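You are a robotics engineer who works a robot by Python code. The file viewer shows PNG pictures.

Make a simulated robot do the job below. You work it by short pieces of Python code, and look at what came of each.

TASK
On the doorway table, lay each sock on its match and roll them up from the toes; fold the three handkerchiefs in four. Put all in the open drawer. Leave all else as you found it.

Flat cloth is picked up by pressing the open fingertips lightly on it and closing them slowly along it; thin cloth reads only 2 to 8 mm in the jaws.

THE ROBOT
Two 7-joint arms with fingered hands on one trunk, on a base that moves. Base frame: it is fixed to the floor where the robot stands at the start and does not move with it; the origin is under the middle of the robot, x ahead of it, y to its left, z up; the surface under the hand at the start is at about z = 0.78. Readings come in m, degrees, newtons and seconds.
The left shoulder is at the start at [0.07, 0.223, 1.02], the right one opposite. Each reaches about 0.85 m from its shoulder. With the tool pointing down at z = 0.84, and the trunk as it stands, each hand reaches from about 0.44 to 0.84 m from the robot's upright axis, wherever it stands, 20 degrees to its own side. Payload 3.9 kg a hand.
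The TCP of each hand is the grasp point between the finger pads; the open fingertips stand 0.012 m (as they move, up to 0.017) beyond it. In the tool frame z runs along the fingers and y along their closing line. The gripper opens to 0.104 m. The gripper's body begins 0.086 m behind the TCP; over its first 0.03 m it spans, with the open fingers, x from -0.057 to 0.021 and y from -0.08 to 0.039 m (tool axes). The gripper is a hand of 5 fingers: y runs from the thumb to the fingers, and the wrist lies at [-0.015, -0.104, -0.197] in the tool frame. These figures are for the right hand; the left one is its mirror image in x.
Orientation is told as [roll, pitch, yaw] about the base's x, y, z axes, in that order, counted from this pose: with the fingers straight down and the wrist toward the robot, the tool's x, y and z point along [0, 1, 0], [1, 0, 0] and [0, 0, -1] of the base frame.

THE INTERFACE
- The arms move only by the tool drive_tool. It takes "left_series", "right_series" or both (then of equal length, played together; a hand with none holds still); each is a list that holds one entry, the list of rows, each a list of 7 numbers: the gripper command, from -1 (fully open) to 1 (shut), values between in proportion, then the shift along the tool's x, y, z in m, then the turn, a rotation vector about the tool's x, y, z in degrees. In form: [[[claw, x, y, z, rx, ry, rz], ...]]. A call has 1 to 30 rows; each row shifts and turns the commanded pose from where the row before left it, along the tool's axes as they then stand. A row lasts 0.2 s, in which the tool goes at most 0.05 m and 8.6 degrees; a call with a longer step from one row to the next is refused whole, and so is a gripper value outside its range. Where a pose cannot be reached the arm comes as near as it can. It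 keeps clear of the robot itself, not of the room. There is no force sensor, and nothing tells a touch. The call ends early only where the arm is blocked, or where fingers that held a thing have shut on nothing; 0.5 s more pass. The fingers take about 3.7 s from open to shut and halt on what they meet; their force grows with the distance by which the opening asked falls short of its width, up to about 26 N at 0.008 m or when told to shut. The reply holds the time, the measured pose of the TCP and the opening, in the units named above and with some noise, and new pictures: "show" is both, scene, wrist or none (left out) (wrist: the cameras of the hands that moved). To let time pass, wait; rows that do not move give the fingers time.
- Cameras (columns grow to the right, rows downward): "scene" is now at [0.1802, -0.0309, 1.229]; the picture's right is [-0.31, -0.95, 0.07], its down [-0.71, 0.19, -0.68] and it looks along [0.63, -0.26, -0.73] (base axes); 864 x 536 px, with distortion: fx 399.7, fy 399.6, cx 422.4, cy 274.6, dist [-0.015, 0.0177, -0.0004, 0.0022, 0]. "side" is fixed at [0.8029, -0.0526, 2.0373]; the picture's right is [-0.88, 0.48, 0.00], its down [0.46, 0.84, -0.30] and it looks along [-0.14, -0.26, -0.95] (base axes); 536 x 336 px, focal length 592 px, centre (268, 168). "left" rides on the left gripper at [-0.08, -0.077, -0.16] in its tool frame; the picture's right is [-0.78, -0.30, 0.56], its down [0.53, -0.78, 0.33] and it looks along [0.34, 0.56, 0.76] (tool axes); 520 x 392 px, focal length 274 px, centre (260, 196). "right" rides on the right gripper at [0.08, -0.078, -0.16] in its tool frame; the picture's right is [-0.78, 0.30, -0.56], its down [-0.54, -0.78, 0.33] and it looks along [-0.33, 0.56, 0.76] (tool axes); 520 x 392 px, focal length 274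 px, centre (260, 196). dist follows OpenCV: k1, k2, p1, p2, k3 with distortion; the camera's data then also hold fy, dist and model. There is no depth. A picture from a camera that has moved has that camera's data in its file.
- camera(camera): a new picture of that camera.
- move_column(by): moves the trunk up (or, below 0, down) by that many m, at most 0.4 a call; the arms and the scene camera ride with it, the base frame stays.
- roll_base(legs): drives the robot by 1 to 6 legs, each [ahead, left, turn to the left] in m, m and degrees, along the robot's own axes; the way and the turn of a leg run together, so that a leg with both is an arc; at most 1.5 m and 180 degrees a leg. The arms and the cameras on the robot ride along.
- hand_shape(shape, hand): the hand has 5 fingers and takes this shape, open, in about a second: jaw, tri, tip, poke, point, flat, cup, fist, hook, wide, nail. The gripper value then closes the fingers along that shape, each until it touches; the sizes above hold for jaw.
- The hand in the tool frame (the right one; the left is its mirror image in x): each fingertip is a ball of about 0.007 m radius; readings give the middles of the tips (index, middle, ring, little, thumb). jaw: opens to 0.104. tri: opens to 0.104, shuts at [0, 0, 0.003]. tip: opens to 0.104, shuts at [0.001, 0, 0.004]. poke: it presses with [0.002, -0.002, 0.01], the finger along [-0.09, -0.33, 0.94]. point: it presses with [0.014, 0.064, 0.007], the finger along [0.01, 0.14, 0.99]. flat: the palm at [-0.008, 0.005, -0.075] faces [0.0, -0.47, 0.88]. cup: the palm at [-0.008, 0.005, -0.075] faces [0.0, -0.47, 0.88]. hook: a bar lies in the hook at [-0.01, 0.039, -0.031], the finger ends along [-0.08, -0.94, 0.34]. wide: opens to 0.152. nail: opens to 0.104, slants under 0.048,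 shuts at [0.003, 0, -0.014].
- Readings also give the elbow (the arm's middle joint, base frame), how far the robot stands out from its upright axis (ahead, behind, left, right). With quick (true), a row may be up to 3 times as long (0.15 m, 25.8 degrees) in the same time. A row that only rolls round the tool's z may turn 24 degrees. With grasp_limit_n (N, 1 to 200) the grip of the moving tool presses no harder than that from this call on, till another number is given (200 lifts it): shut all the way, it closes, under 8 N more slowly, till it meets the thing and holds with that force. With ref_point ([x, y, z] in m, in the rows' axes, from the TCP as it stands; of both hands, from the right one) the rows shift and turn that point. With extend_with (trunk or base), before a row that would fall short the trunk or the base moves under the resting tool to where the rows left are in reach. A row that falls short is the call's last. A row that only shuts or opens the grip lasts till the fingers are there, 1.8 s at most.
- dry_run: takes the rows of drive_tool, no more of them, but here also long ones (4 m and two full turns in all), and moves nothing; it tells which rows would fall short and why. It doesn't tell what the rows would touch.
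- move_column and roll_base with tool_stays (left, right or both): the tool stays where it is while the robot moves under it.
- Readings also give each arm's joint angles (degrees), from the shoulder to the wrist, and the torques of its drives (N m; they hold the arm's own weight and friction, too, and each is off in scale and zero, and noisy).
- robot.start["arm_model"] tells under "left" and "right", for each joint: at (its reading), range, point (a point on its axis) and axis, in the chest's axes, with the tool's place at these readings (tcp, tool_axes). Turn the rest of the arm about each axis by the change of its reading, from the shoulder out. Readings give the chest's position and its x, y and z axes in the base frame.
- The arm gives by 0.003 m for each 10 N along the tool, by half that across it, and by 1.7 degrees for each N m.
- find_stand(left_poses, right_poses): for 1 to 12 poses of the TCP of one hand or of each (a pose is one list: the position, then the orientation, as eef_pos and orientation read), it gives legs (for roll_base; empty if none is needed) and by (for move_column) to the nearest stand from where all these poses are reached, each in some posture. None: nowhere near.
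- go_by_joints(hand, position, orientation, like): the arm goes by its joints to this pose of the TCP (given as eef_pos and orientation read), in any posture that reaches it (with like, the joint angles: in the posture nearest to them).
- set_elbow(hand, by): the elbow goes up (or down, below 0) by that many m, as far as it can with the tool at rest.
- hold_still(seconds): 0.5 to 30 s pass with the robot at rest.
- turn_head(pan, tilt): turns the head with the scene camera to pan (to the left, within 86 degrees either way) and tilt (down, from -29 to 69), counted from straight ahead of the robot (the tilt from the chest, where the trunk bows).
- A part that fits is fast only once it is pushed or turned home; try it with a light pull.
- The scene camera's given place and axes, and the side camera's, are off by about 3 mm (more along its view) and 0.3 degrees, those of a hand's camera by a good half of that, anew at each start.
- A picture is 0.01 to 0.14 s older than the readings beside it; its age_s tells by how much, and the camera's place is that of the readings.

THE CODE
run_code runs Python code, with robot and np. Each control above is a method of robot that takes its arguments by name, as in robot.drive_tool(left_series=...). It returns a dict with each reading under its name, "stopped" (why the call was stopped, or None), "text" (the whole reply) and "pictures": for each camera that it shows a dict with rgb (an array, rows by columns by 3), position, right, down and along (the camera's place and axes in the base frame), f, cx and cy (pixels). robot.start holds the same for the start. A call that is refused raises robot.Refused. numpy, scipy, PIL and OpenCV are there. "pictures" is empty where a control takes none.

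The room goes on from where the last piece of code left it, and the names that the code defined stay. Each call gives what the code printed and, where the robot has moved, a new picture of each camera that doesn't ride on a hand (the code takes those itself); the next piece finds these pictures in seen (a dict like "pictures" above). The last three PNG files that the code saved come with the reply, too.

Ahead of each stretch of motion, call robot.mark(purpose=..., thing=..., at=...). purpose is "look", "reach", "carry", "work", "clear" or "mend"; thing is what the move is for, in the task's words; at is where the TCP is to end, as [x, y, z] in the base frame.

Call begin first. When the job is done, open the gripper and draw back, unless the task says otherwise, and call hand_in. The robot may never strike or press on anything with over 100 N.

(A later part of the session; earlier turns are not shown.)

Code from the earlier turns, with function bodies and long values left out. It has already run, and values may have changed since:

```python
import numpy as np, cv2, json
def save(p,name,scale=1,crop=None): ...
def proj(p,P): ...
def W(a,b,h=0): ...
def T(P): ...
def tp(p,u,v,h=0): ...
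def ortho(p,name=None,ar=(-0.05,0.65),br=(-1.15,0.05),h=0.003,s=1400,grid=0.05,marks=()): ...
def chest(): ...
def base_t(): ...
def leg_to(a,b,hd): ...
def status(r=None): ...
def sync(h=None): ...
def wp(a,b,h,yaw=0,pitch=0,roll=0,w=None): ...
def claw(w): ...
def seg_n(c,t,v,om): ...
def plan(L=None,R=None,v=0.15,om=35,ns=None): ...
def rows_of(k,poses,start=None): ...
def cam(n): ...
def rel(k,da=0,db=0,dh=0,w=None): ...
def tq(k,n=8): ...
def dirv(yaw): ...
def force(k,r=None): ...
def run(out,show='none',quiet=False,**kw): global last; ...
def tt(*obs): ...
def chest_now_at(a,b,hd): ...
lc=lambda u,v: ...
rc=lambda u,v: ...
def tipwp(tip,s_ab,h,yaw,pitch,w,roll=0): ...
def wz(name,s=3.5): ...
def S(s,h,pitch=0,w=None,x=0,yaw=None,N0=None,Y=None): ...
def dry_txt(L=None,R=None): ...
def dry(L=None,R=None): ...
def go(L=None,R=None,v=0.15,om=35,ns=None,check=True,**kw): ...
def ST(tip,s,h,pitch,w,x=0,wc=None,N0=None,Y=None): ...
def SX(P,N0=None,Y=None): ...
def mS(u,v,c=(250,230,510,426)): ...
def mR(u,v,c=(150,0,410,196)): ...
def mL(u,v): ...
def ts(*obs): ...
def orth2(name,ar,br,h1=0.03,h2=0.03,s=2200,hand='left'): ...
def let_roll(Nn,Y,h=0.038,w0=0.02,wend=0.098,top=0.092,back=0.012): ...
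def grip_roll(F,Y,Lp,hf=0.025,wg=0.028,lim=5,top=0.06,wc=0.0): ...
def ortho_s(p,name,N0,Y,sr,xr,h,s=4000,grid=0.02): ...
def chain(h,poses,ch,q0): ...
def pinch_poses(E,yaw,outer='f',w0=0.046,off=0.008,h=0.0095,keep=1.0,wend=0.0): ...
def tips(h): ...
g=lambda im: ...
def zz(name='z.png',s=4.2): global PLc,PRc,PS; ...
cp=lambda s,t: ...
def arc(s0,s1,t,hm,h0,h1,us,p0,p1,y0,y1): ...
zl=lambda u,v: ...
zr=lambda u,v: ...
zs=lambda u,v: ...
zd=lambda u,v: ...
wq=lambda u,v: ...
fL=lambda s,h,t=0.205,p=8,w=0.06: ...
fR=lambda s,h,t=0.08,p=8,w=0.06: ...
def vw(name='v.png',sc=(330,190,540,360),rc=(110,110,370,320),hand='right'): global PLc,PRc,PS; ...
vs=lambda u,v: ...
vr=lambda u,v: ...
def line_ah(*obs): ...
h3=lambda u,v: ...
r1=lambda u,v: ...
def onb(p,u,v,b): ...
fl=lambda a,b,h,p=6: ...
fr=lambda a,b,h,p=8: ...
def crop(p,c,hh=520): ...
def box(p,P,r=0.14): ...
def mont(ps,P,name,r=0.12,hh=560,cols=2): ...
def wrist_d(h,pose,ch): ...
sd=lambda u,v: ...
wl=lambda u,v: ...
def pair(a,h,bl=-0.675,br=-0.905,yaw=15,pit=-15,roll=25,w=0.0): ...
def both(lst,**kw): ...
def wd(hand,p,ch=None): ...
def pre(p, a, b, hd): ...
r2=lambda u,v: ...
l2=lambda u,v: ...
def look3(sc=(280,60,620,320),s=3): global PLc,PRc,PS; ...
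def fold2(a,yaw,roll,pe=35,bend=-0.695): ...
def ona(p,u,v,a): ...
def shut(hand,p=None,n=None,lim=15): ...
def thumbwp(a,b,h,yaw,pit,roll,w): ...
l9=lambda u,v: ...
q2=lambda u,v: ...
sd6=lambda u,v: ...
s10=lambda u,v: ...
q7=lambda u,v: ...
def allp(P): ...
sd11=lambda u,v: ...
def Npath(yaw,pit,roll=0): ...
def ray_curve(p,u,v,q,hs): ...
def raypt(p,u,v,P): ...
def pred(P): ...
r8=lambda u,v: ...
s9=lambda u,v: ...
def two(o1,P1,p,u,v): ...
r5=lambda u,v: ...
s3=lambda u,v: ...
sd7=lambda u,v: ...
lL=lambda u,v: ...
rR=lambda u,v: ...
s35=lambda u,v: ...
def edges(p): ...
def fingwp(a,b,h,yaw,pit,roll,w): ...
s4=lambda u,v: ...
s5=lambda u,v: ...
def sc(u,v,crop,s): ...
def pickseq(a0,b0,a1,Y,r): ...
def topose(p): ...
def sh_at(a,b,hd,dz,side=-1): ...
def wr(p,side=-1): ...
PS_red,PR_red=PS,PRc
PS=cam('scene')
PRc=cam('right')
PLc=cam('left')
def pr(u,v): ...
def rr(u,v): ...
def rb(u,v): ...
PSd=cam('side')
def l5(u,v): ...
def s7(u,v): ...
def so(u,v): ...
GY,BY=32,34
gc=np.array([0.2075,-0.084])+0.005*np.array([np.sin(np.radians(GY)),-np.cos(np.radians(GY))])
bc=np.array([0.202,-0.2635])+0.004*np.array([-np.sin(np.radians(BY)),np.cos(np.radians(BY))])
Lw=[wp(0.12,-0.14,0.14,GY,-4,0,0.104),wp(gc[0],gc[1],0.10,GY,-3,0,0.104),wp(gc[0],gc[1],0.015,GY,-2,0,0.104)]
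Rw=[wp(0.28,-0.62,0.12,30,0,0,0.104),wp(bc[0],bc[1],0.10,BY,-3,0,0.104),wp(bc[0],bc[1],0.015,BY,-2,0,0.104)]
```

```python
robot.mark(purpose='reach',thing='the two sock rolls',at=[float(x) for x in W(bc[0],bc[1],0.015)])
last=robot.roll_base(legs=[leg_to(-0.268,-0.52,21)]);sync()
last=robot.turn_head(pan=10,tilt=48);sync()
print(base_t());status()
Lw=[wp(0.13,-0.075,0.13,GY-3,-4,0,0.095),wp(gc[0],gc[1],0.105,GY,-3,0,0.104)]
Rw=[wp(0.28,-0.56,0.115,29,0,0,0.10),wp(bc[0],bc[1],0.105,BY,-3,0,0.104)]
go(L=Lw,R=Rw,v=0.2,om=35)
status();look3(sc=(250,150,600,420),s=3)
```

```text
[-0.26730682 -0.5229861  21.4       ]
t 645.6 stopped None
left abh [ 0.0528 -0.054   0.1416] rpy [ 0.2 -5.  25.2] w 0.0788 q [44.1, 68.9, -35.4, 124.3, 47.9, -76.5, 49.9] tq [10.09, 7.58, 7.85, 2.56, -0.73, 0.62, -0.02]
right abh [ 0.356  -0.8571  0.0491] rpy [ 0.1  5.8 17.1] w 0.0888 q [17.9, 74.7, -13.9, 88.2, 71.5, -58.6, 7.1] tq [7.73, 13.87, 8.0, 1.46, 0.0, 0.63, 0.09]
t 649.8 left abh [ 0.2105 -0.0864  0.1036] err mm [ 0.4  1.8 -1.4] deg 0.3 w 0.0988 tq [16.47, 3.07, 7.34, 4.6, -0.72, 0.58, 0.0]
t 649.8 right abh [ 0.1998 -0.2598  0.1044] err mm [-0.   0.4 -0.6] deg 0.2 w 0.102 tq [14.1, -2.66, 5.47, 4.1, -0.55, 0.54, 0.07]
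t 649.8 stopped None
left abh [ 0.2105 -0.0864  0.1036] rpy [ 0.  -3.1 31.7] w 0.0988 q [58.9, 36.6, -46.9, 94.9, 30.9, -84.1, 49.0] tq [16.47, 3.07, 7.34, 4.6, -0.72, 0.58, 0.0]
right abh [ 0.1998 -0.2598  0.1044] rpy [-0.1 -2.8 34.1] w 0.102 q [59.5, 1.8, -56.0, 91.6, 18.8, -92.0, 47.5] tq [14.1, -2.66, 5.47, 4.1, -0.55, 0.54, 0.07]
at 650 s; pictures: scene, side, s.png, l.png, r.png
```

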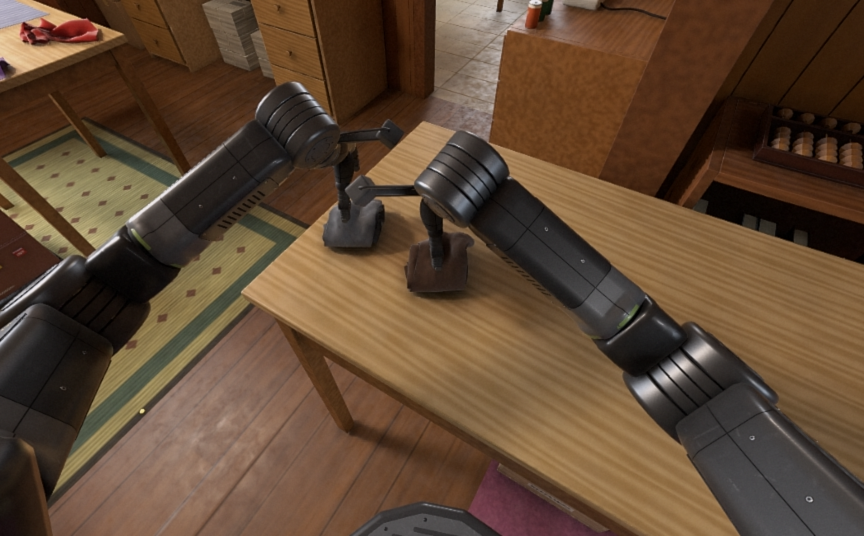

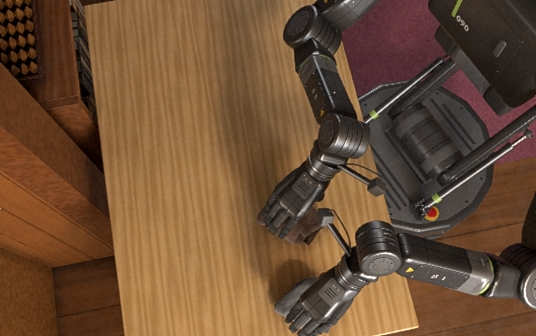

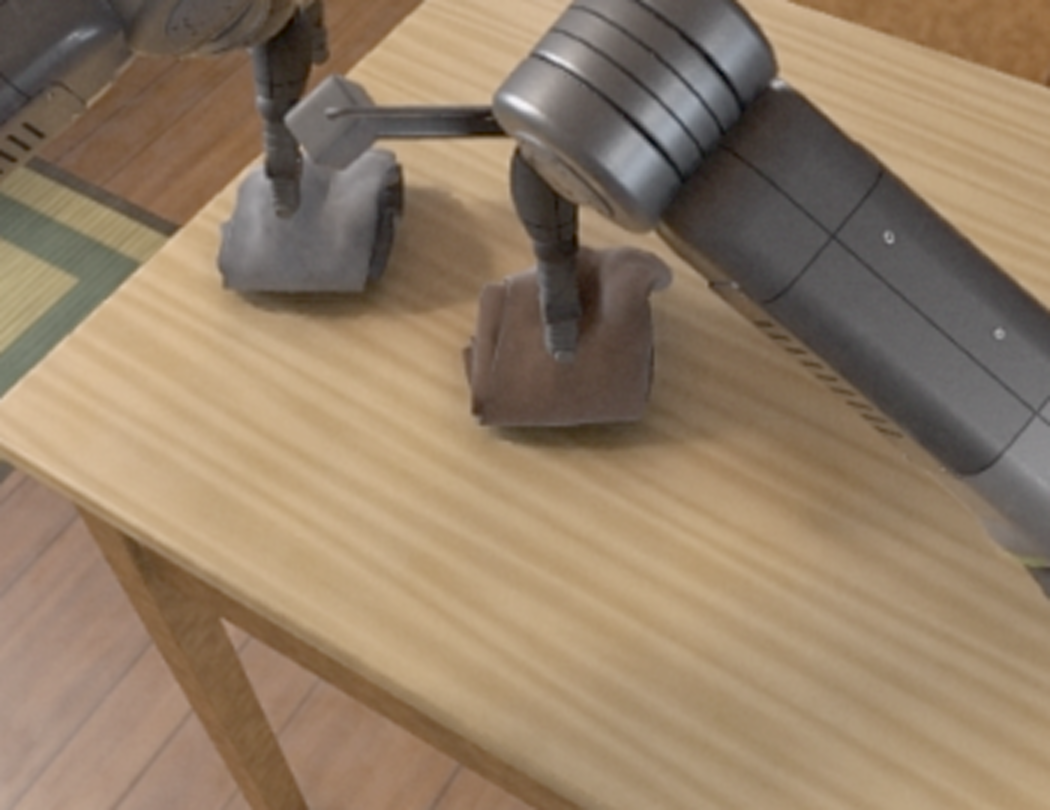

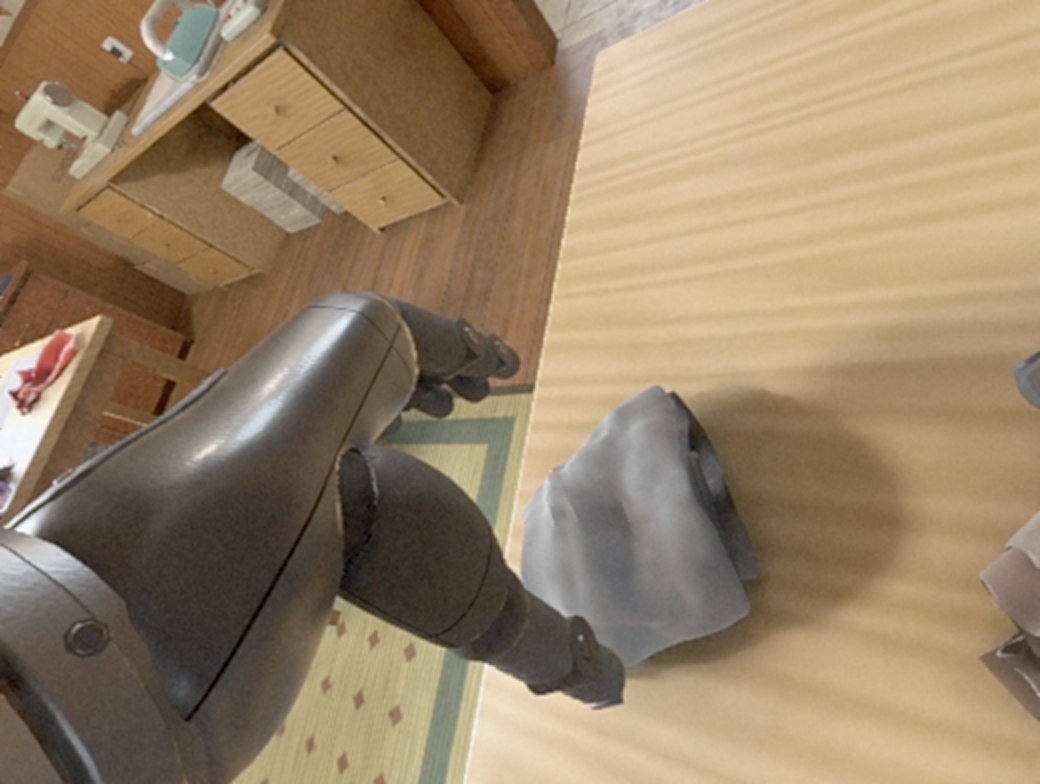

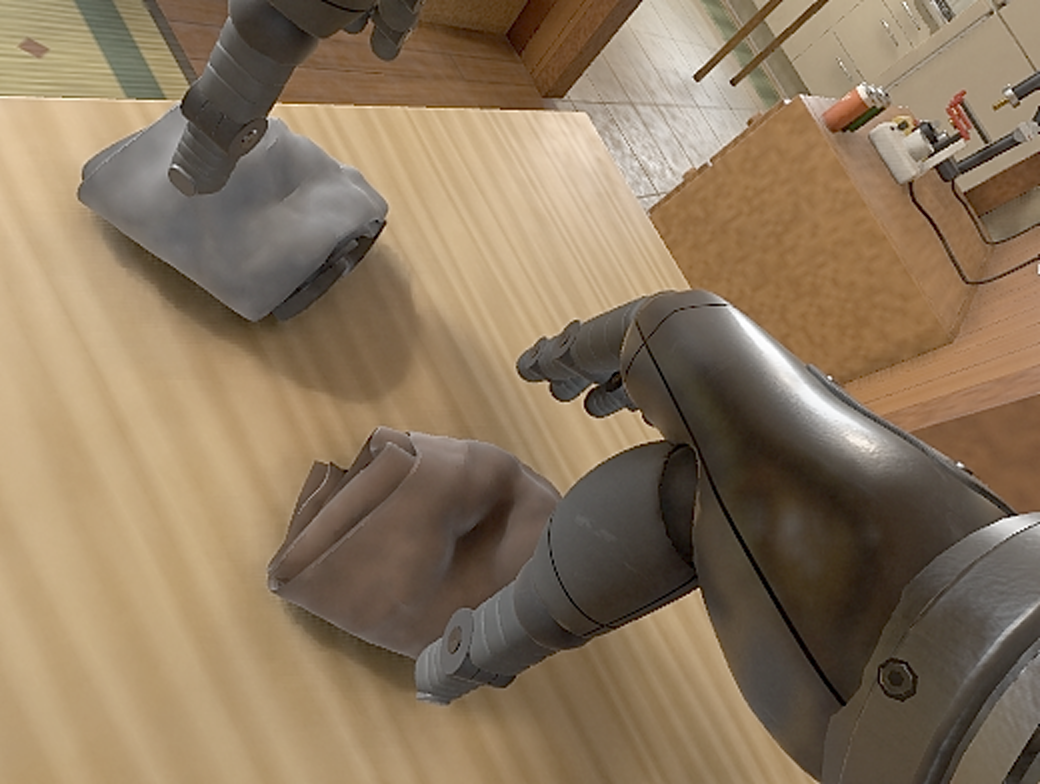

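```python
cr=(250,150,600,420)
print('grey NR');gNR=tt(r2(254,321),sc(365,290,cr,3),l2(750,607))
print('grey NL');gNL=tt(r2(79,198),sc(225,288,cr,3))
print('grey FR');gFR=tt(r2(388,208),l2(660,386))
print('brown NL');bNL=tt(r2(272,590),sc(480,423,cr,3))
bNR=tp(PS,250+640/3,150+420/3,0.018);print('brown NR',bNR)
print('brown cuff');tt(r2(315,461),l2(980,658))
for c,Y,pts in ((gc,GY,(gNL,gNR,gFR)),(bc,BY,(bNL,bNR))):
    d=np.array([np.cos(np.radians(Y)),np.sin(np.radians(Y))]);n=np.array([-d[1],d[0]])
    print([np.round([(p[:2]-c)@d,(p[:2]-c)@n],3) for p in pts])
print(tips('left'));print(tips('right'))
save(g(PRc['rgb']),'r.png',6,(120,195,290,345))
save(g(PRc['rgb']),'r2.png',6,(30,40,210,175))
```

```text
grey NR
[ 0.1886 -0.1362  0.0121] [0.2 1.  1.1]
grey NL
[ 0.1481 -0.0595  0.0086] [0.9 0.9]
grey FR
[ 0.2834 -0.095   0.0262] [0.2 0.2]
brown NL
[ 0.1413 -0.2483  0.0129] [1.4 1.4]
brown NR [ 0.1833 -0.3237  0.018 ]
brown cuff
[ 0.1853 -0.2083  0.0061] [0.5 0.5]
[array([-0.037,  0.057]), array([-0.044, -0.029]), array([ 0.059, -0.045])]
[array([-0.042,  0.043]), array([-0.049, -0.043])]
[[ 0.26377077 -0.06032344  0.10329036]
 [ 0.25471692 -0.04558168  0.10249153]
 [ 0.24650678 -0.03067143  0.10714429]
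 [ 0.23307614 -0.02321669  0.12376249]
 [ 0.16110962 -0.11714631  0.09834487]]
[[ 0.24311582 -0.22243108  0.10516555]
 [ 0.25508733 -0.23582638  0.10311157]
 [ 0.26400693 -0.25042935  0.10720716]
 [ 0.26955551 -0.2642627   0.1268016 ]
 [ 0.15134206 -0.29338193  0.09971635]]
at 650 s; pictures: r.png, r2.png
```

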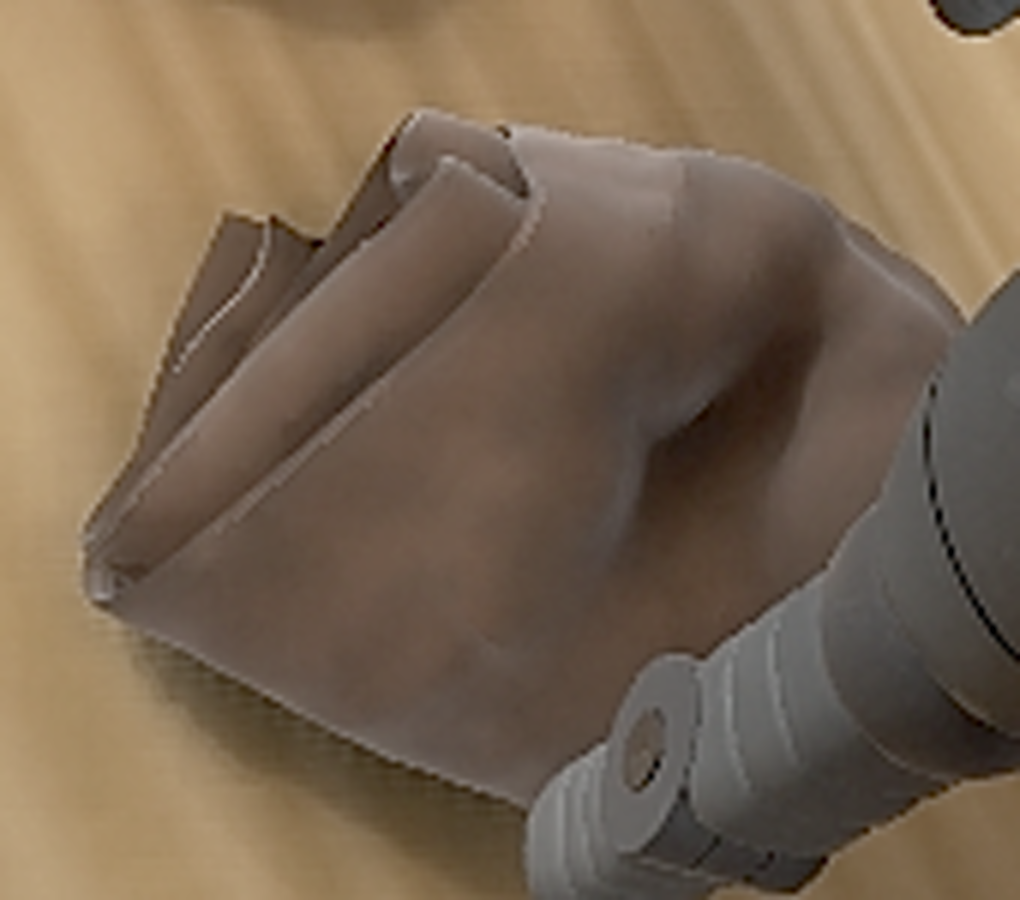

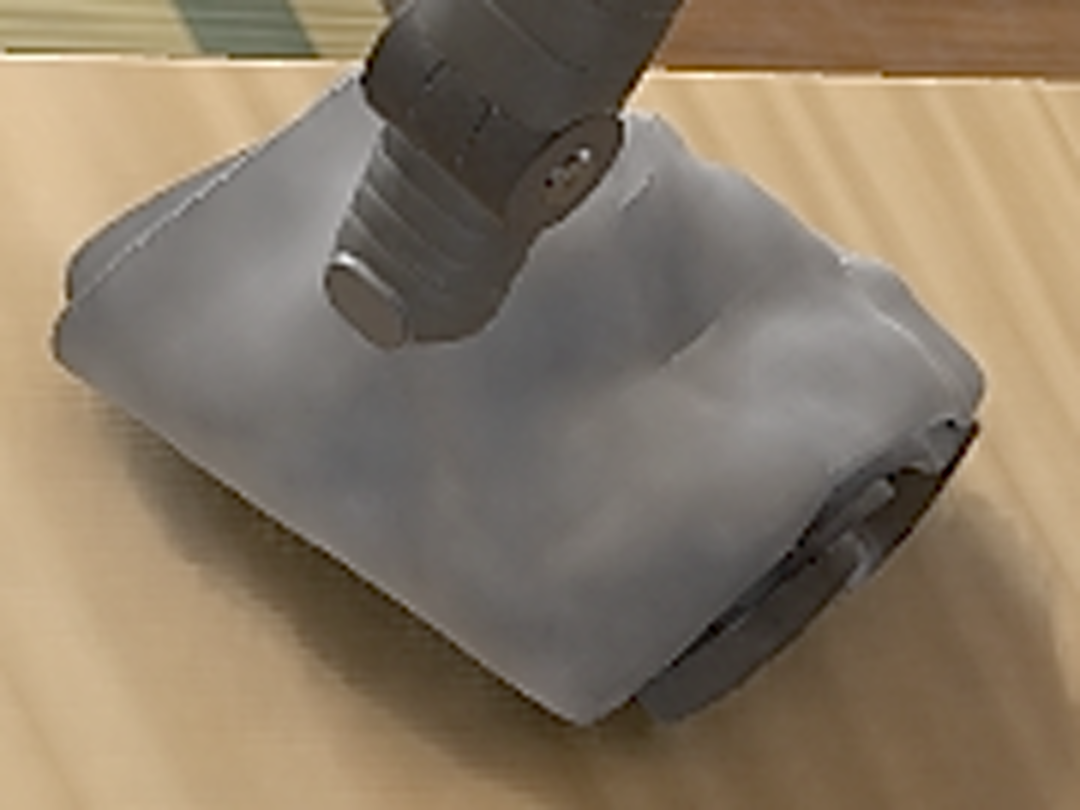

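```python
def dn(Y):
    d=np.array([np.cos(np.radians(Y)),np.sin(np.radians(Y))]);return d,np.array([-d[1],d[0]])
d,n=dn(GY);gc2=gc+0.005*d+0.005*n
d,n=dn(BY);bc2=bc+0.002*d
GY2,BY2=29,31
Lw=[wp(*gc2,0.05,GY2,-2,0,0.104),wp(*gc2,0.0165,GY2,-2,0,0.104),wp(*gc2,0.0165,GY2,-2,0,0.06)]
Rw=[wp(*bc2,0.05,BY2,-2,0,0.104),wp(*bc2,0.0165,BY2,-2,0,0.104),wp(*bc2,0.0165,BY2,-2,0,0.06)]
go(L=Lw,R=Rw,v=[0.1,0.06,0.05],ns=[0,0,10],grasp_limit_n=8)
status();look3(sc=(270,150,530,360),s=4);print(tips('left'));print(tips('right'))
```

```text
t 655.1 left abh [ 0.2134 -0.0796  0.0156] err mm [ 1.7  1.7 -0.9] deg 0.3 w 0.0408 tq [16.33, 2.89, 7.25, 4.85, -0.59, 0.62, -0.03]
t 655.1 right abh [ 0.2008 -0.2587  0.0161] err mm [-0.6  0.4 -0.4] deg 0.4 w 0.0444 tq [13.44, -3.55, 5.01, 4.23, -0.56, 0.44, 0.09]
t 655.1 stopped None
left abh [ 0.2134 -0.0796  0.0156] rpy [ 0.  -2.  28.7] w 0.0408 q [52.2, 36.1, -49.8, 87.6, 28.5, -71.0, 46.9] tq [16.33, 2.89, 7.25, 4.85, -0.59, 0.62, -0.03]
right abh [ 0.2008 -0.2587  0.0161] rpy [-0.1 -1.8 31.3] w 0.0444 q [52.9, 2.3, -60.8, 85.0, 13.0, -82.6, 51.8] tq [13.44, -3.55, 5.01, 4.23, -0.56, 0.44, 0.09]
[[ 0.24045697 -0.07187311  0.01225538]
 [ 0.23291822 -0.05582137  0.0123937 ]
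 [ 0.22034112 -0.04480818  0.01639571]
 [ 0.21394272 -0.03029824  0.02915079]
 [ 0.18859191 -0.09502412  0.01157927]]
[[ 0.22260865 -0.2385309   0.0126028 ]
 [ 0.23401397 -0.25114066  0.0128324 ]
 [ 0.23744913 -0.26917293  0.01696238]
 [ 0.24602826 -0.28019858  0.02964322]
 [ 0.17590291 -0.27359584  0.01248693]]
at 655 s; pictures: scene, side, s.png, l.png, r.png
```

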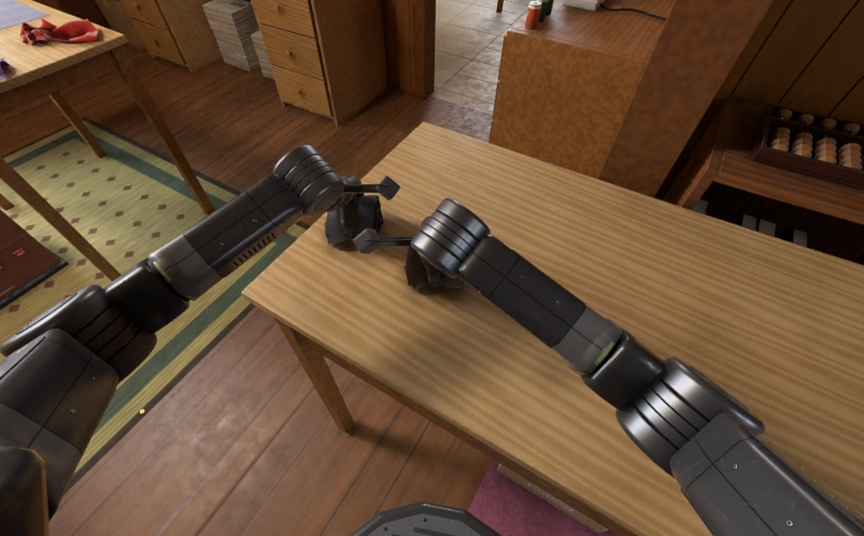

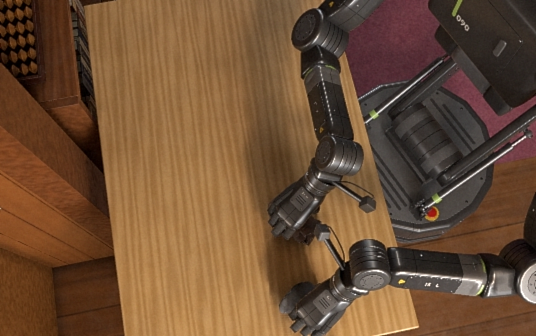

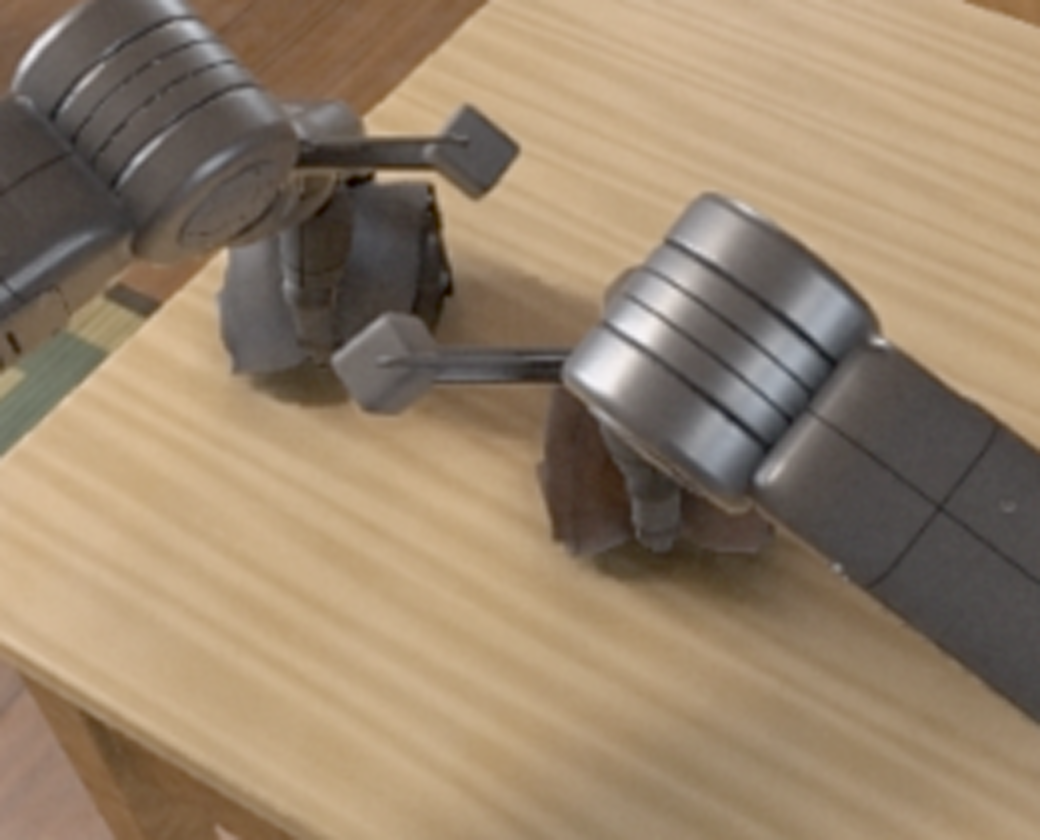

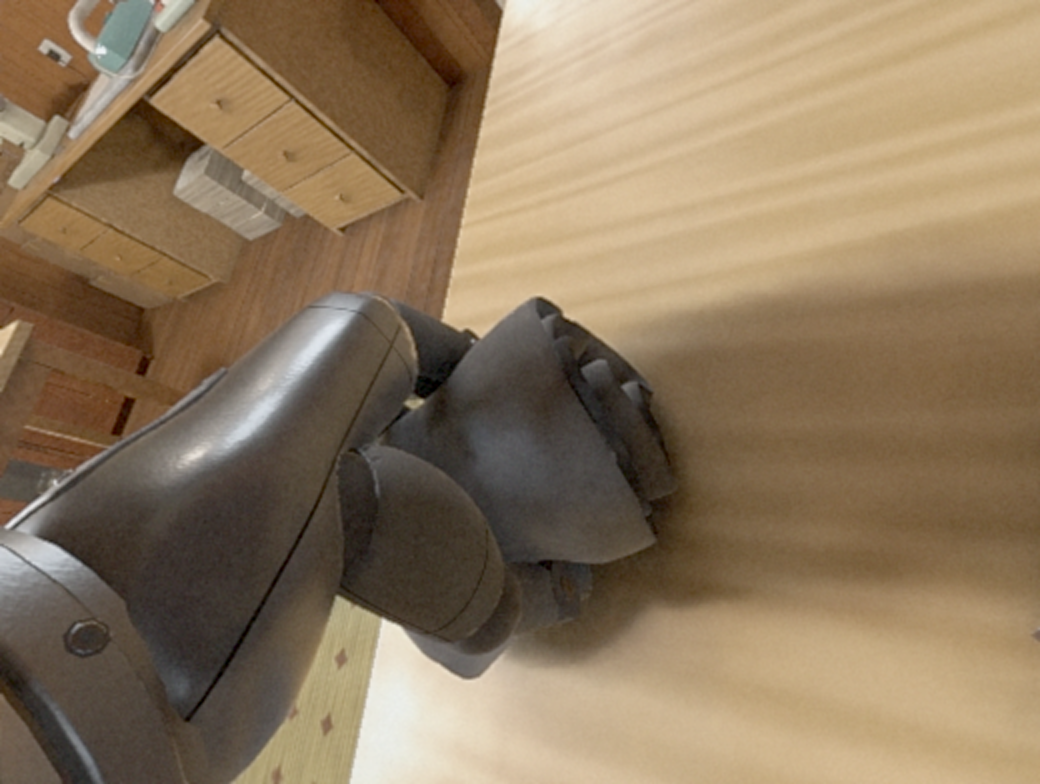

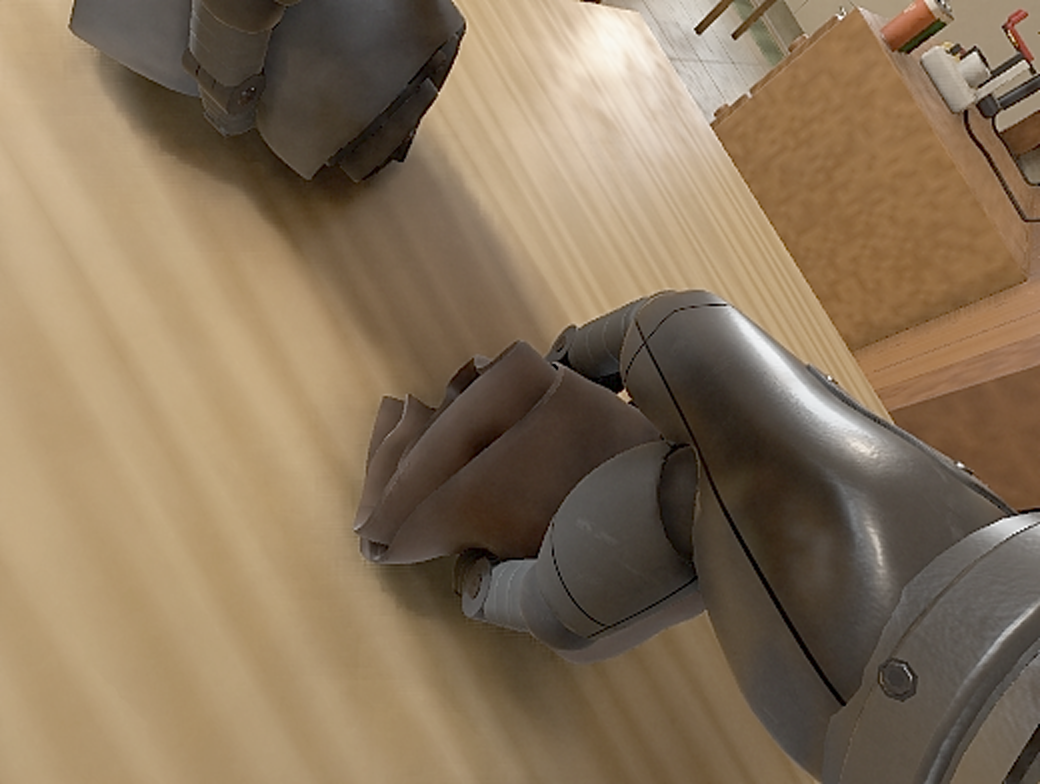

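```python
robot.mark(purpose='carry',thing='the two sock rolls',at=[float(x) for x in W(0.395,-1.045,-0.12)])
go(L=[wp(*gc2,0.04,GY2,-4,0),wp(gc2[0]-0.005,gc2[1]-0.005,0.085,GY2,-8,0)],R=[wp(*bc2,0.04,BY2,-4,0),wp(bc2[0]+0.01,bc2[1]-0.04,0.085,BY2,-8,0)],v=[0.05,0.08])
status();look3(sc=(270,130,550,360),s=4)
```

```text
t 657.1 left abh [ 0.2086 -0.0847  0.0839] err mm [ 1.9  1.7 -1.1] deg 0.2 w 0.0316 tq [16.34, 3.13, 7.53, 4.41, -0.69, 0.71, -0.05]
t 657.1 right abh [ 0.2108 -0.2991  0.0846] err mm [-0.6  0.  -0.4] deg 0.3 w 0.0532 tq [13.86, -1.87, 5.71, 4.24, -0.59, 0.48, 0.03]
t 657.1 stopped None
left abh [ 0.2086 -0.0847  0.0839] rpy [ 0.  -7.8 28.9] w 0.0316 q [54.2, 38.9, -47.2, 97.8, 26.9, -77.0, 49.3] tq [16.34, 3.13, 7.53, 4.41, -0.69, 0.71, -0.05]
right abh [ 0.2108 -0.2991  0.0846] rpy [-0.2 -7.8 30.9] w 0.0532 q [54.8, 9.4, -57.9, 100.2, 13.4, -89.5, 51.9] tq [13.86, -1.87, 5.71, 4.24, -0.59, 0.48, 0.03]
at 657 s; pictures: scene, side, s.png, l.png, r.png
```

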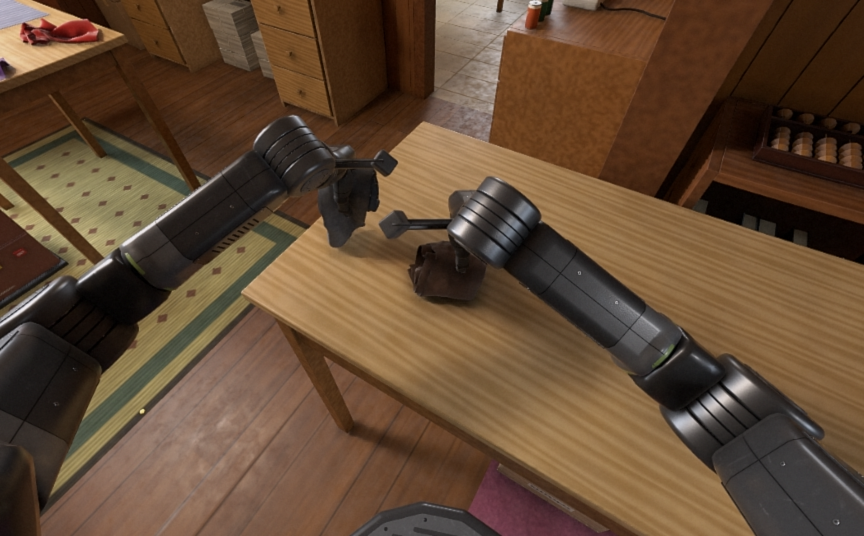

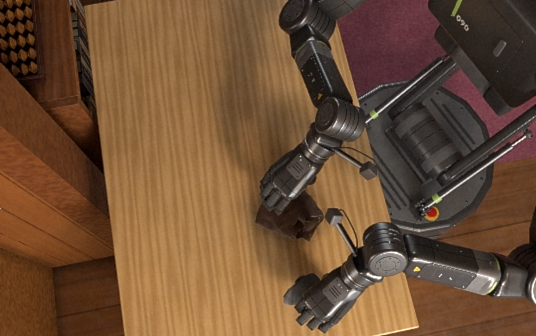

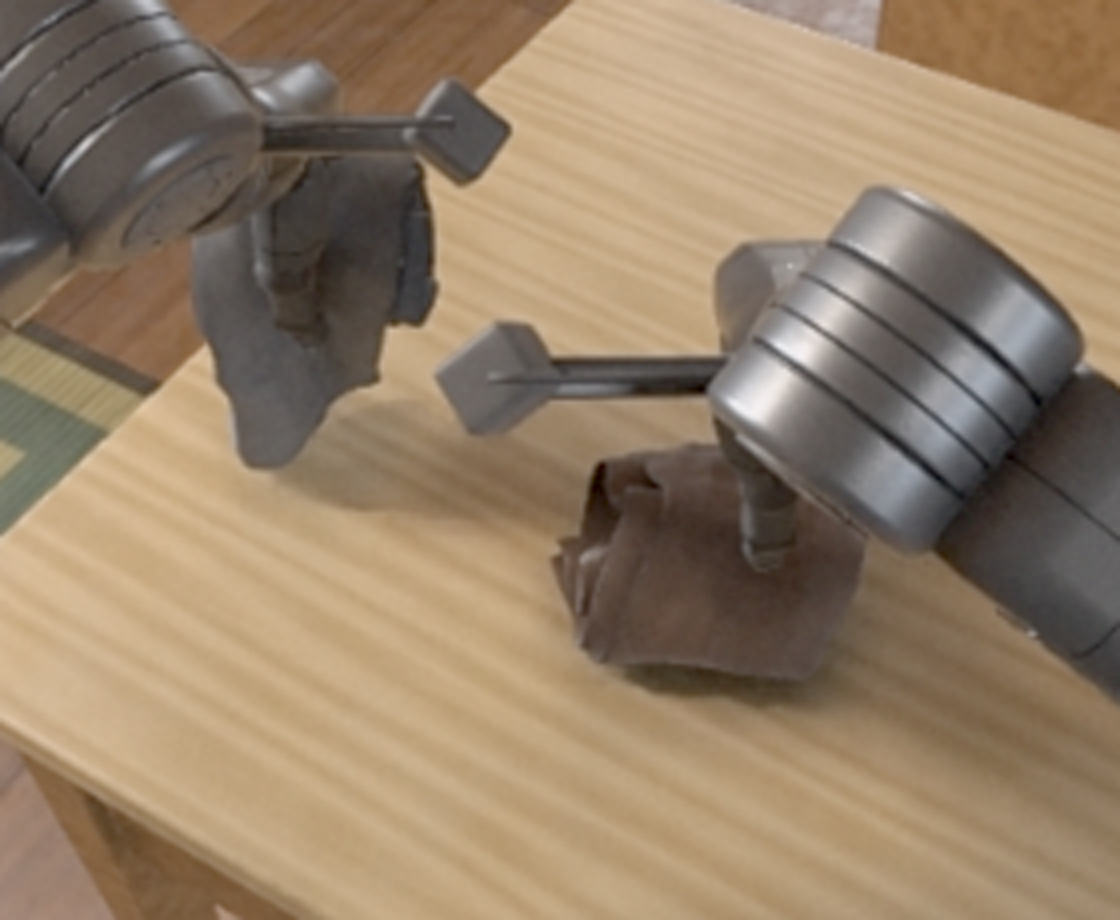

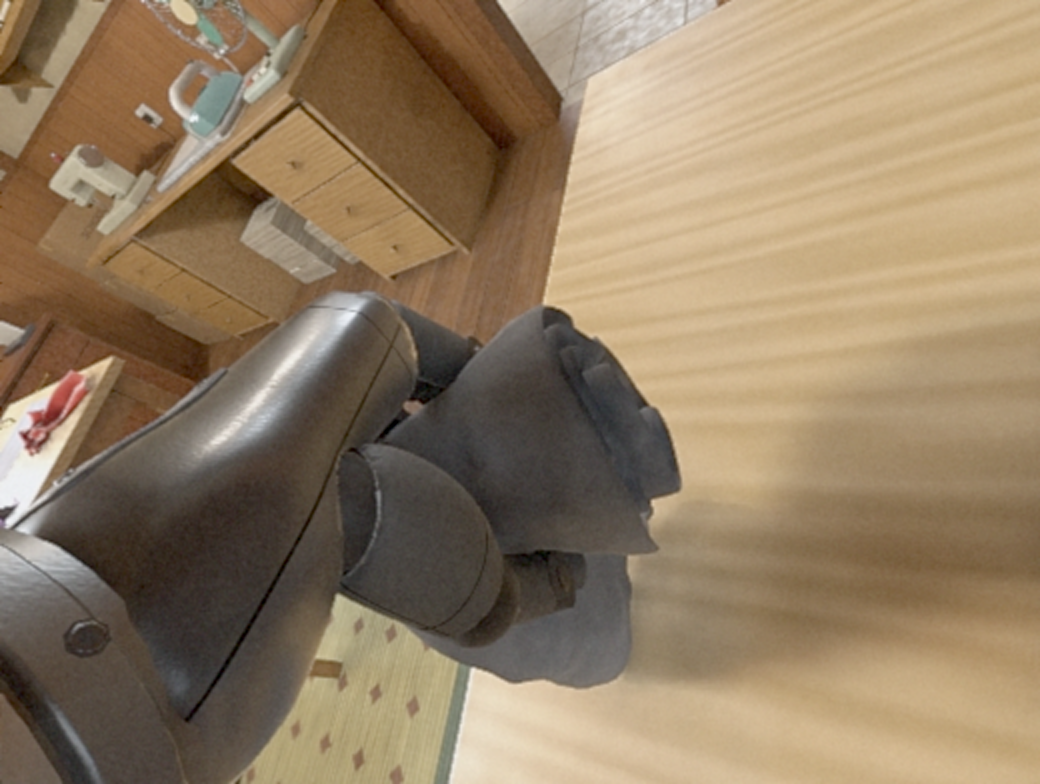

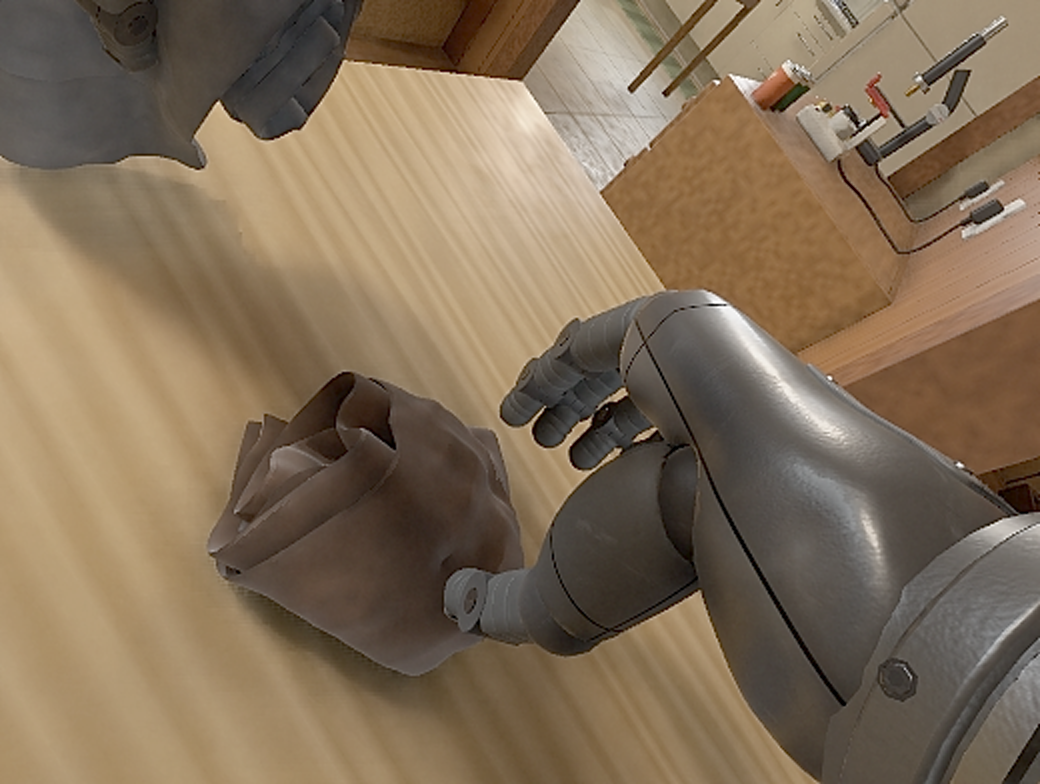

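```python
cr=(270,130,550,360)
print('brown NL');bNL=tt(r2(215,562),sc(592,657,cr,4))
print('brown NR');bNR=tt(r2(418,675),sc(812,680,cr,4))
print('brown topL');tt(r2(345,372),sc(600,463,cr,4))
print('brown cuff');tt(r2(248,421),sc(556,541,cr,4))
print('grey flap R');tt(r2(205,165),sc(378,380,cr,4),l2(657,549))
print('grey flap low');tt(sc(270,468,cr,4),l2(605,682))
print('grey core low');tt(r2(268,138),sc(415,325,cr,4),l2(678,490))
print(tips('left'),last['left_fingertips'])
PSd=cam('side');ortho(PSd,'o.png',ar=(0.08,0.34),br=(-0.38,0.03),h=0.035,s=2600,grid=0.02)
save(g(PRc['rgb']),'r.png',6,(95,175,275,350))
save(g(PRc['rgb']),'r2.png',6,(0,0,190,100))
```

```text
brown NL
[ 0.1441 -0.2613  0.009 ] [0.5 0.5]
brown NR
[ 0.1847 -0.3435  0.0039] [1.5 1.5]
brown topL
[ 0.2112 -0.2241  0.0427] [0.5 0.5]
brown cuff
[ 0.1715 -0.2258  0.0334] [1. 1.]
grey flap R
[ 0.2034 -0.1169  0.0449] [6.  2.8 3.3]
grey flap low
[ 0.154  -0.0843  0.0159] [0.4 0.4]
grey core low
[ 0.2128 -0.1355  0.0784] [3.8 3.5 1.1]
[[ 0.23074228 -0.0792137   0.08237309]
 [ 0.22491034 -0.06290062  0.08346019]
 [ 0.2112414  -0.05296984  0.08641481]
 [ 0.2042424  -0.03844326  0.09905295]
 [ 0.1882754  -0.0968312   0.07772894]] [[-0.0059, 0.0216, 0.0045], [0.0112, 0.0245, 0.0038], [0.0265, 0.0178, -0.0001], [0.0426, 0.0204, -0.0125], [-0.0008, -0.0243, 0.0029]]
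at 659 s; pictures: o.png, r.png, r2.png
```

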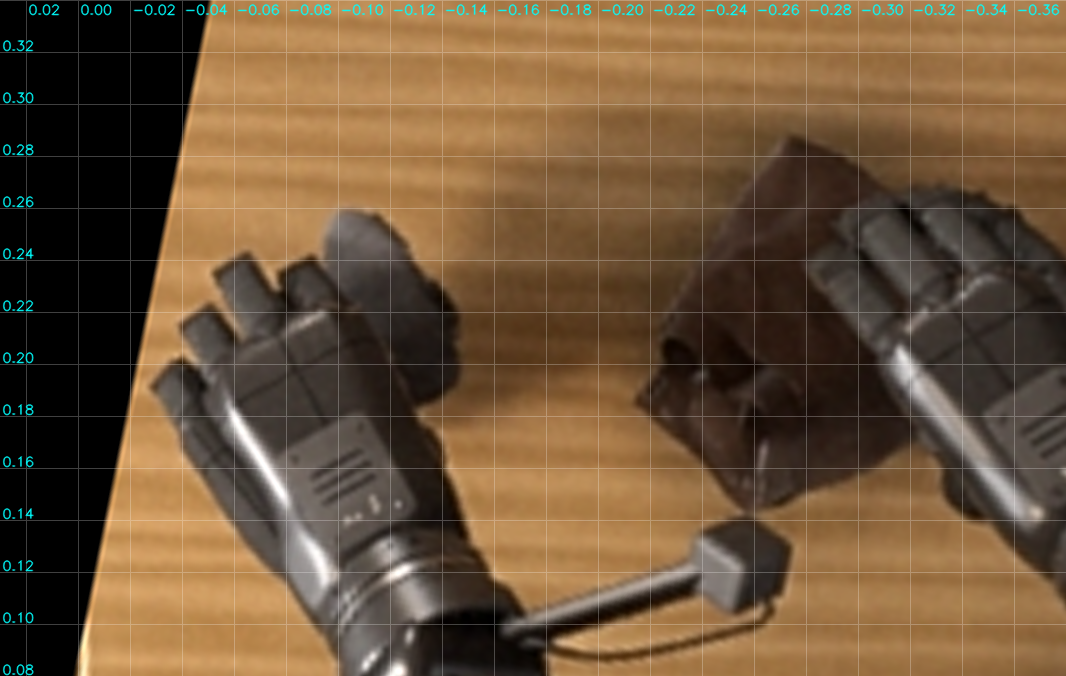

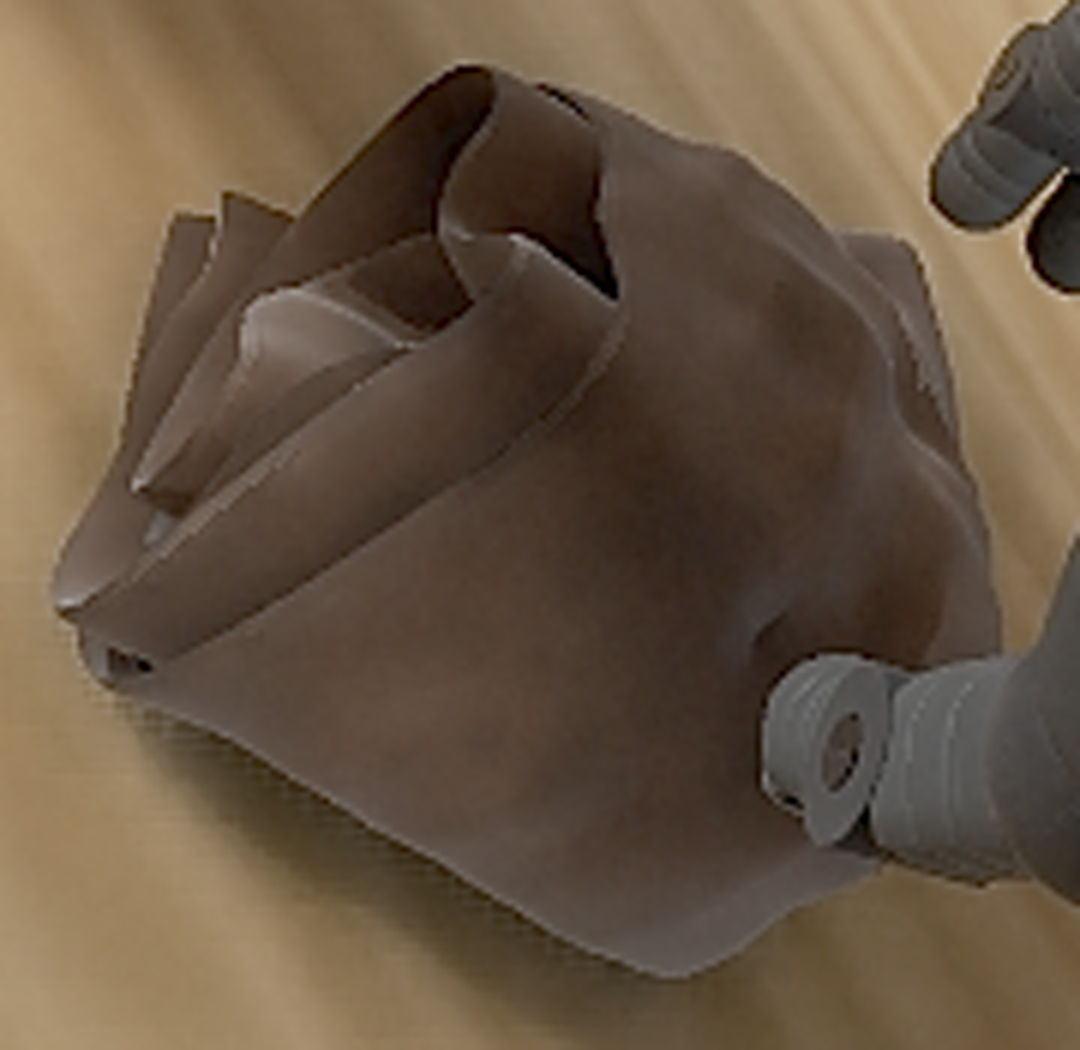

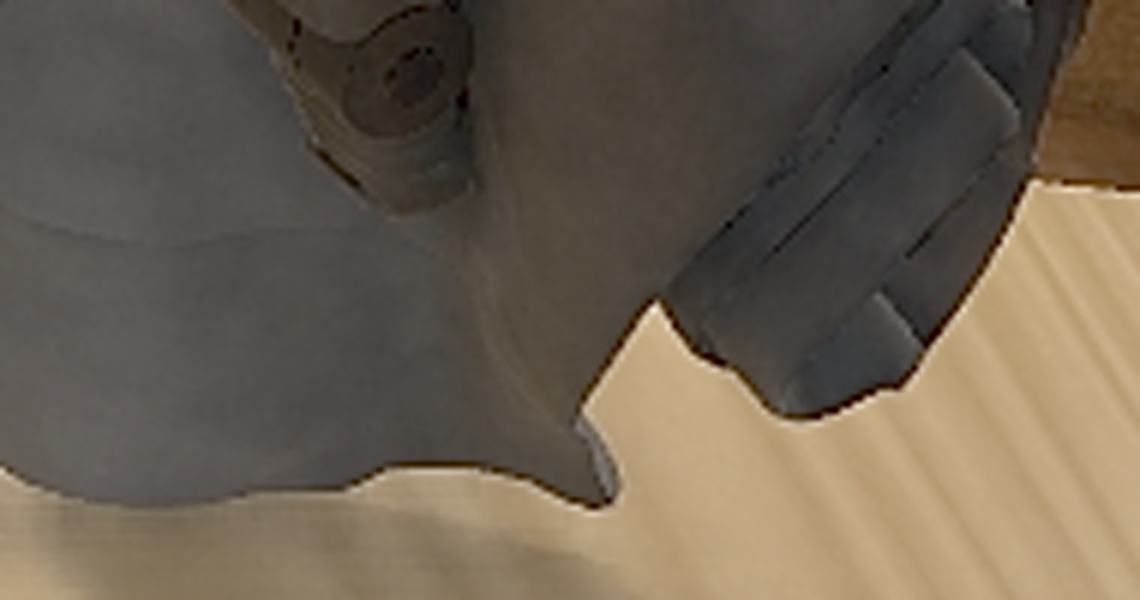

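```python
bc3=np.array([0.206,-0.274]);BY3=28
robot.mark(purpose='mend',thing='brown sock roll',at=[float(x) for x in W(*bc3,0.016)])
Rw=[wp(bc3[0]+0.002,bc3[1]-0.008,0.095,BY3+1,-4,0,0.085),wp(*bc3,0.07,BY3,-2,0,0.104),wp(*bc3,0.0155,BY3,-2,0,0.104)]
Lw=[rel('left',w=0.045),None,None]
go(L=Lw,R=Rw,v=[0.06,0.06,0.06],ns=[6,5,0],grasp_limit_n=6)
status();look3(sc=(270,130,550,360),s=4);print(tips('right'))
```

```text
t 662.4 left abh [ 0.2087 -0.0849  0.0837] err mm [ 1.9  1.5 -1.3] deg 0.4 w 0.0432 tq [15.87, 3.3, 7.43, 4.64, -0.76, 0.67, -0.03]
t 662.4 right abh [ 0.2059 -0.2741  0.0154] err mm [-0.1 -0.1 -0.1] deg 0.2 w 0.1008 tq [13.18, -3.18, 4.65, 4.58, -0.71, 0.51, 0.12]
t 662.4 stopped None
left abh [ 0.2087 -0.0849  0.0837] rpy [ 0.  -7.7 28.8] w 0.0432 q [54.3, 38.9, -47.2, 97.8, 26.9, -77.0, 49.3] tq [15.87, 3.3, 7.43, 4.64, -0.76, 0.67, -0.03]
right abh [ 0.2059 -0.2741  0.0154] rpy [ 0.1 -1.9 27.9] w 0.1008 q [51.6, 3.7, -59.6, 87.2, 11.3, -84.6, 53.8] tq [13.18, -3.18, 4.65, 4.58, -0.71, 0.51, 0.12]
[[ 0.25309224 -0.24218223  0.01378584]
 [ 0.26346366 -0.25615121  0.01294253]
 [ 0.27126058 -0.27160675  0.01720336]
 [ 0.27652778 -0.28526287  0.03633101]
 [ 0.15255605 -0.30163894  0.01100643]]
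at 662 s; pictures: scene, side, s.png, l.png, r.png
```

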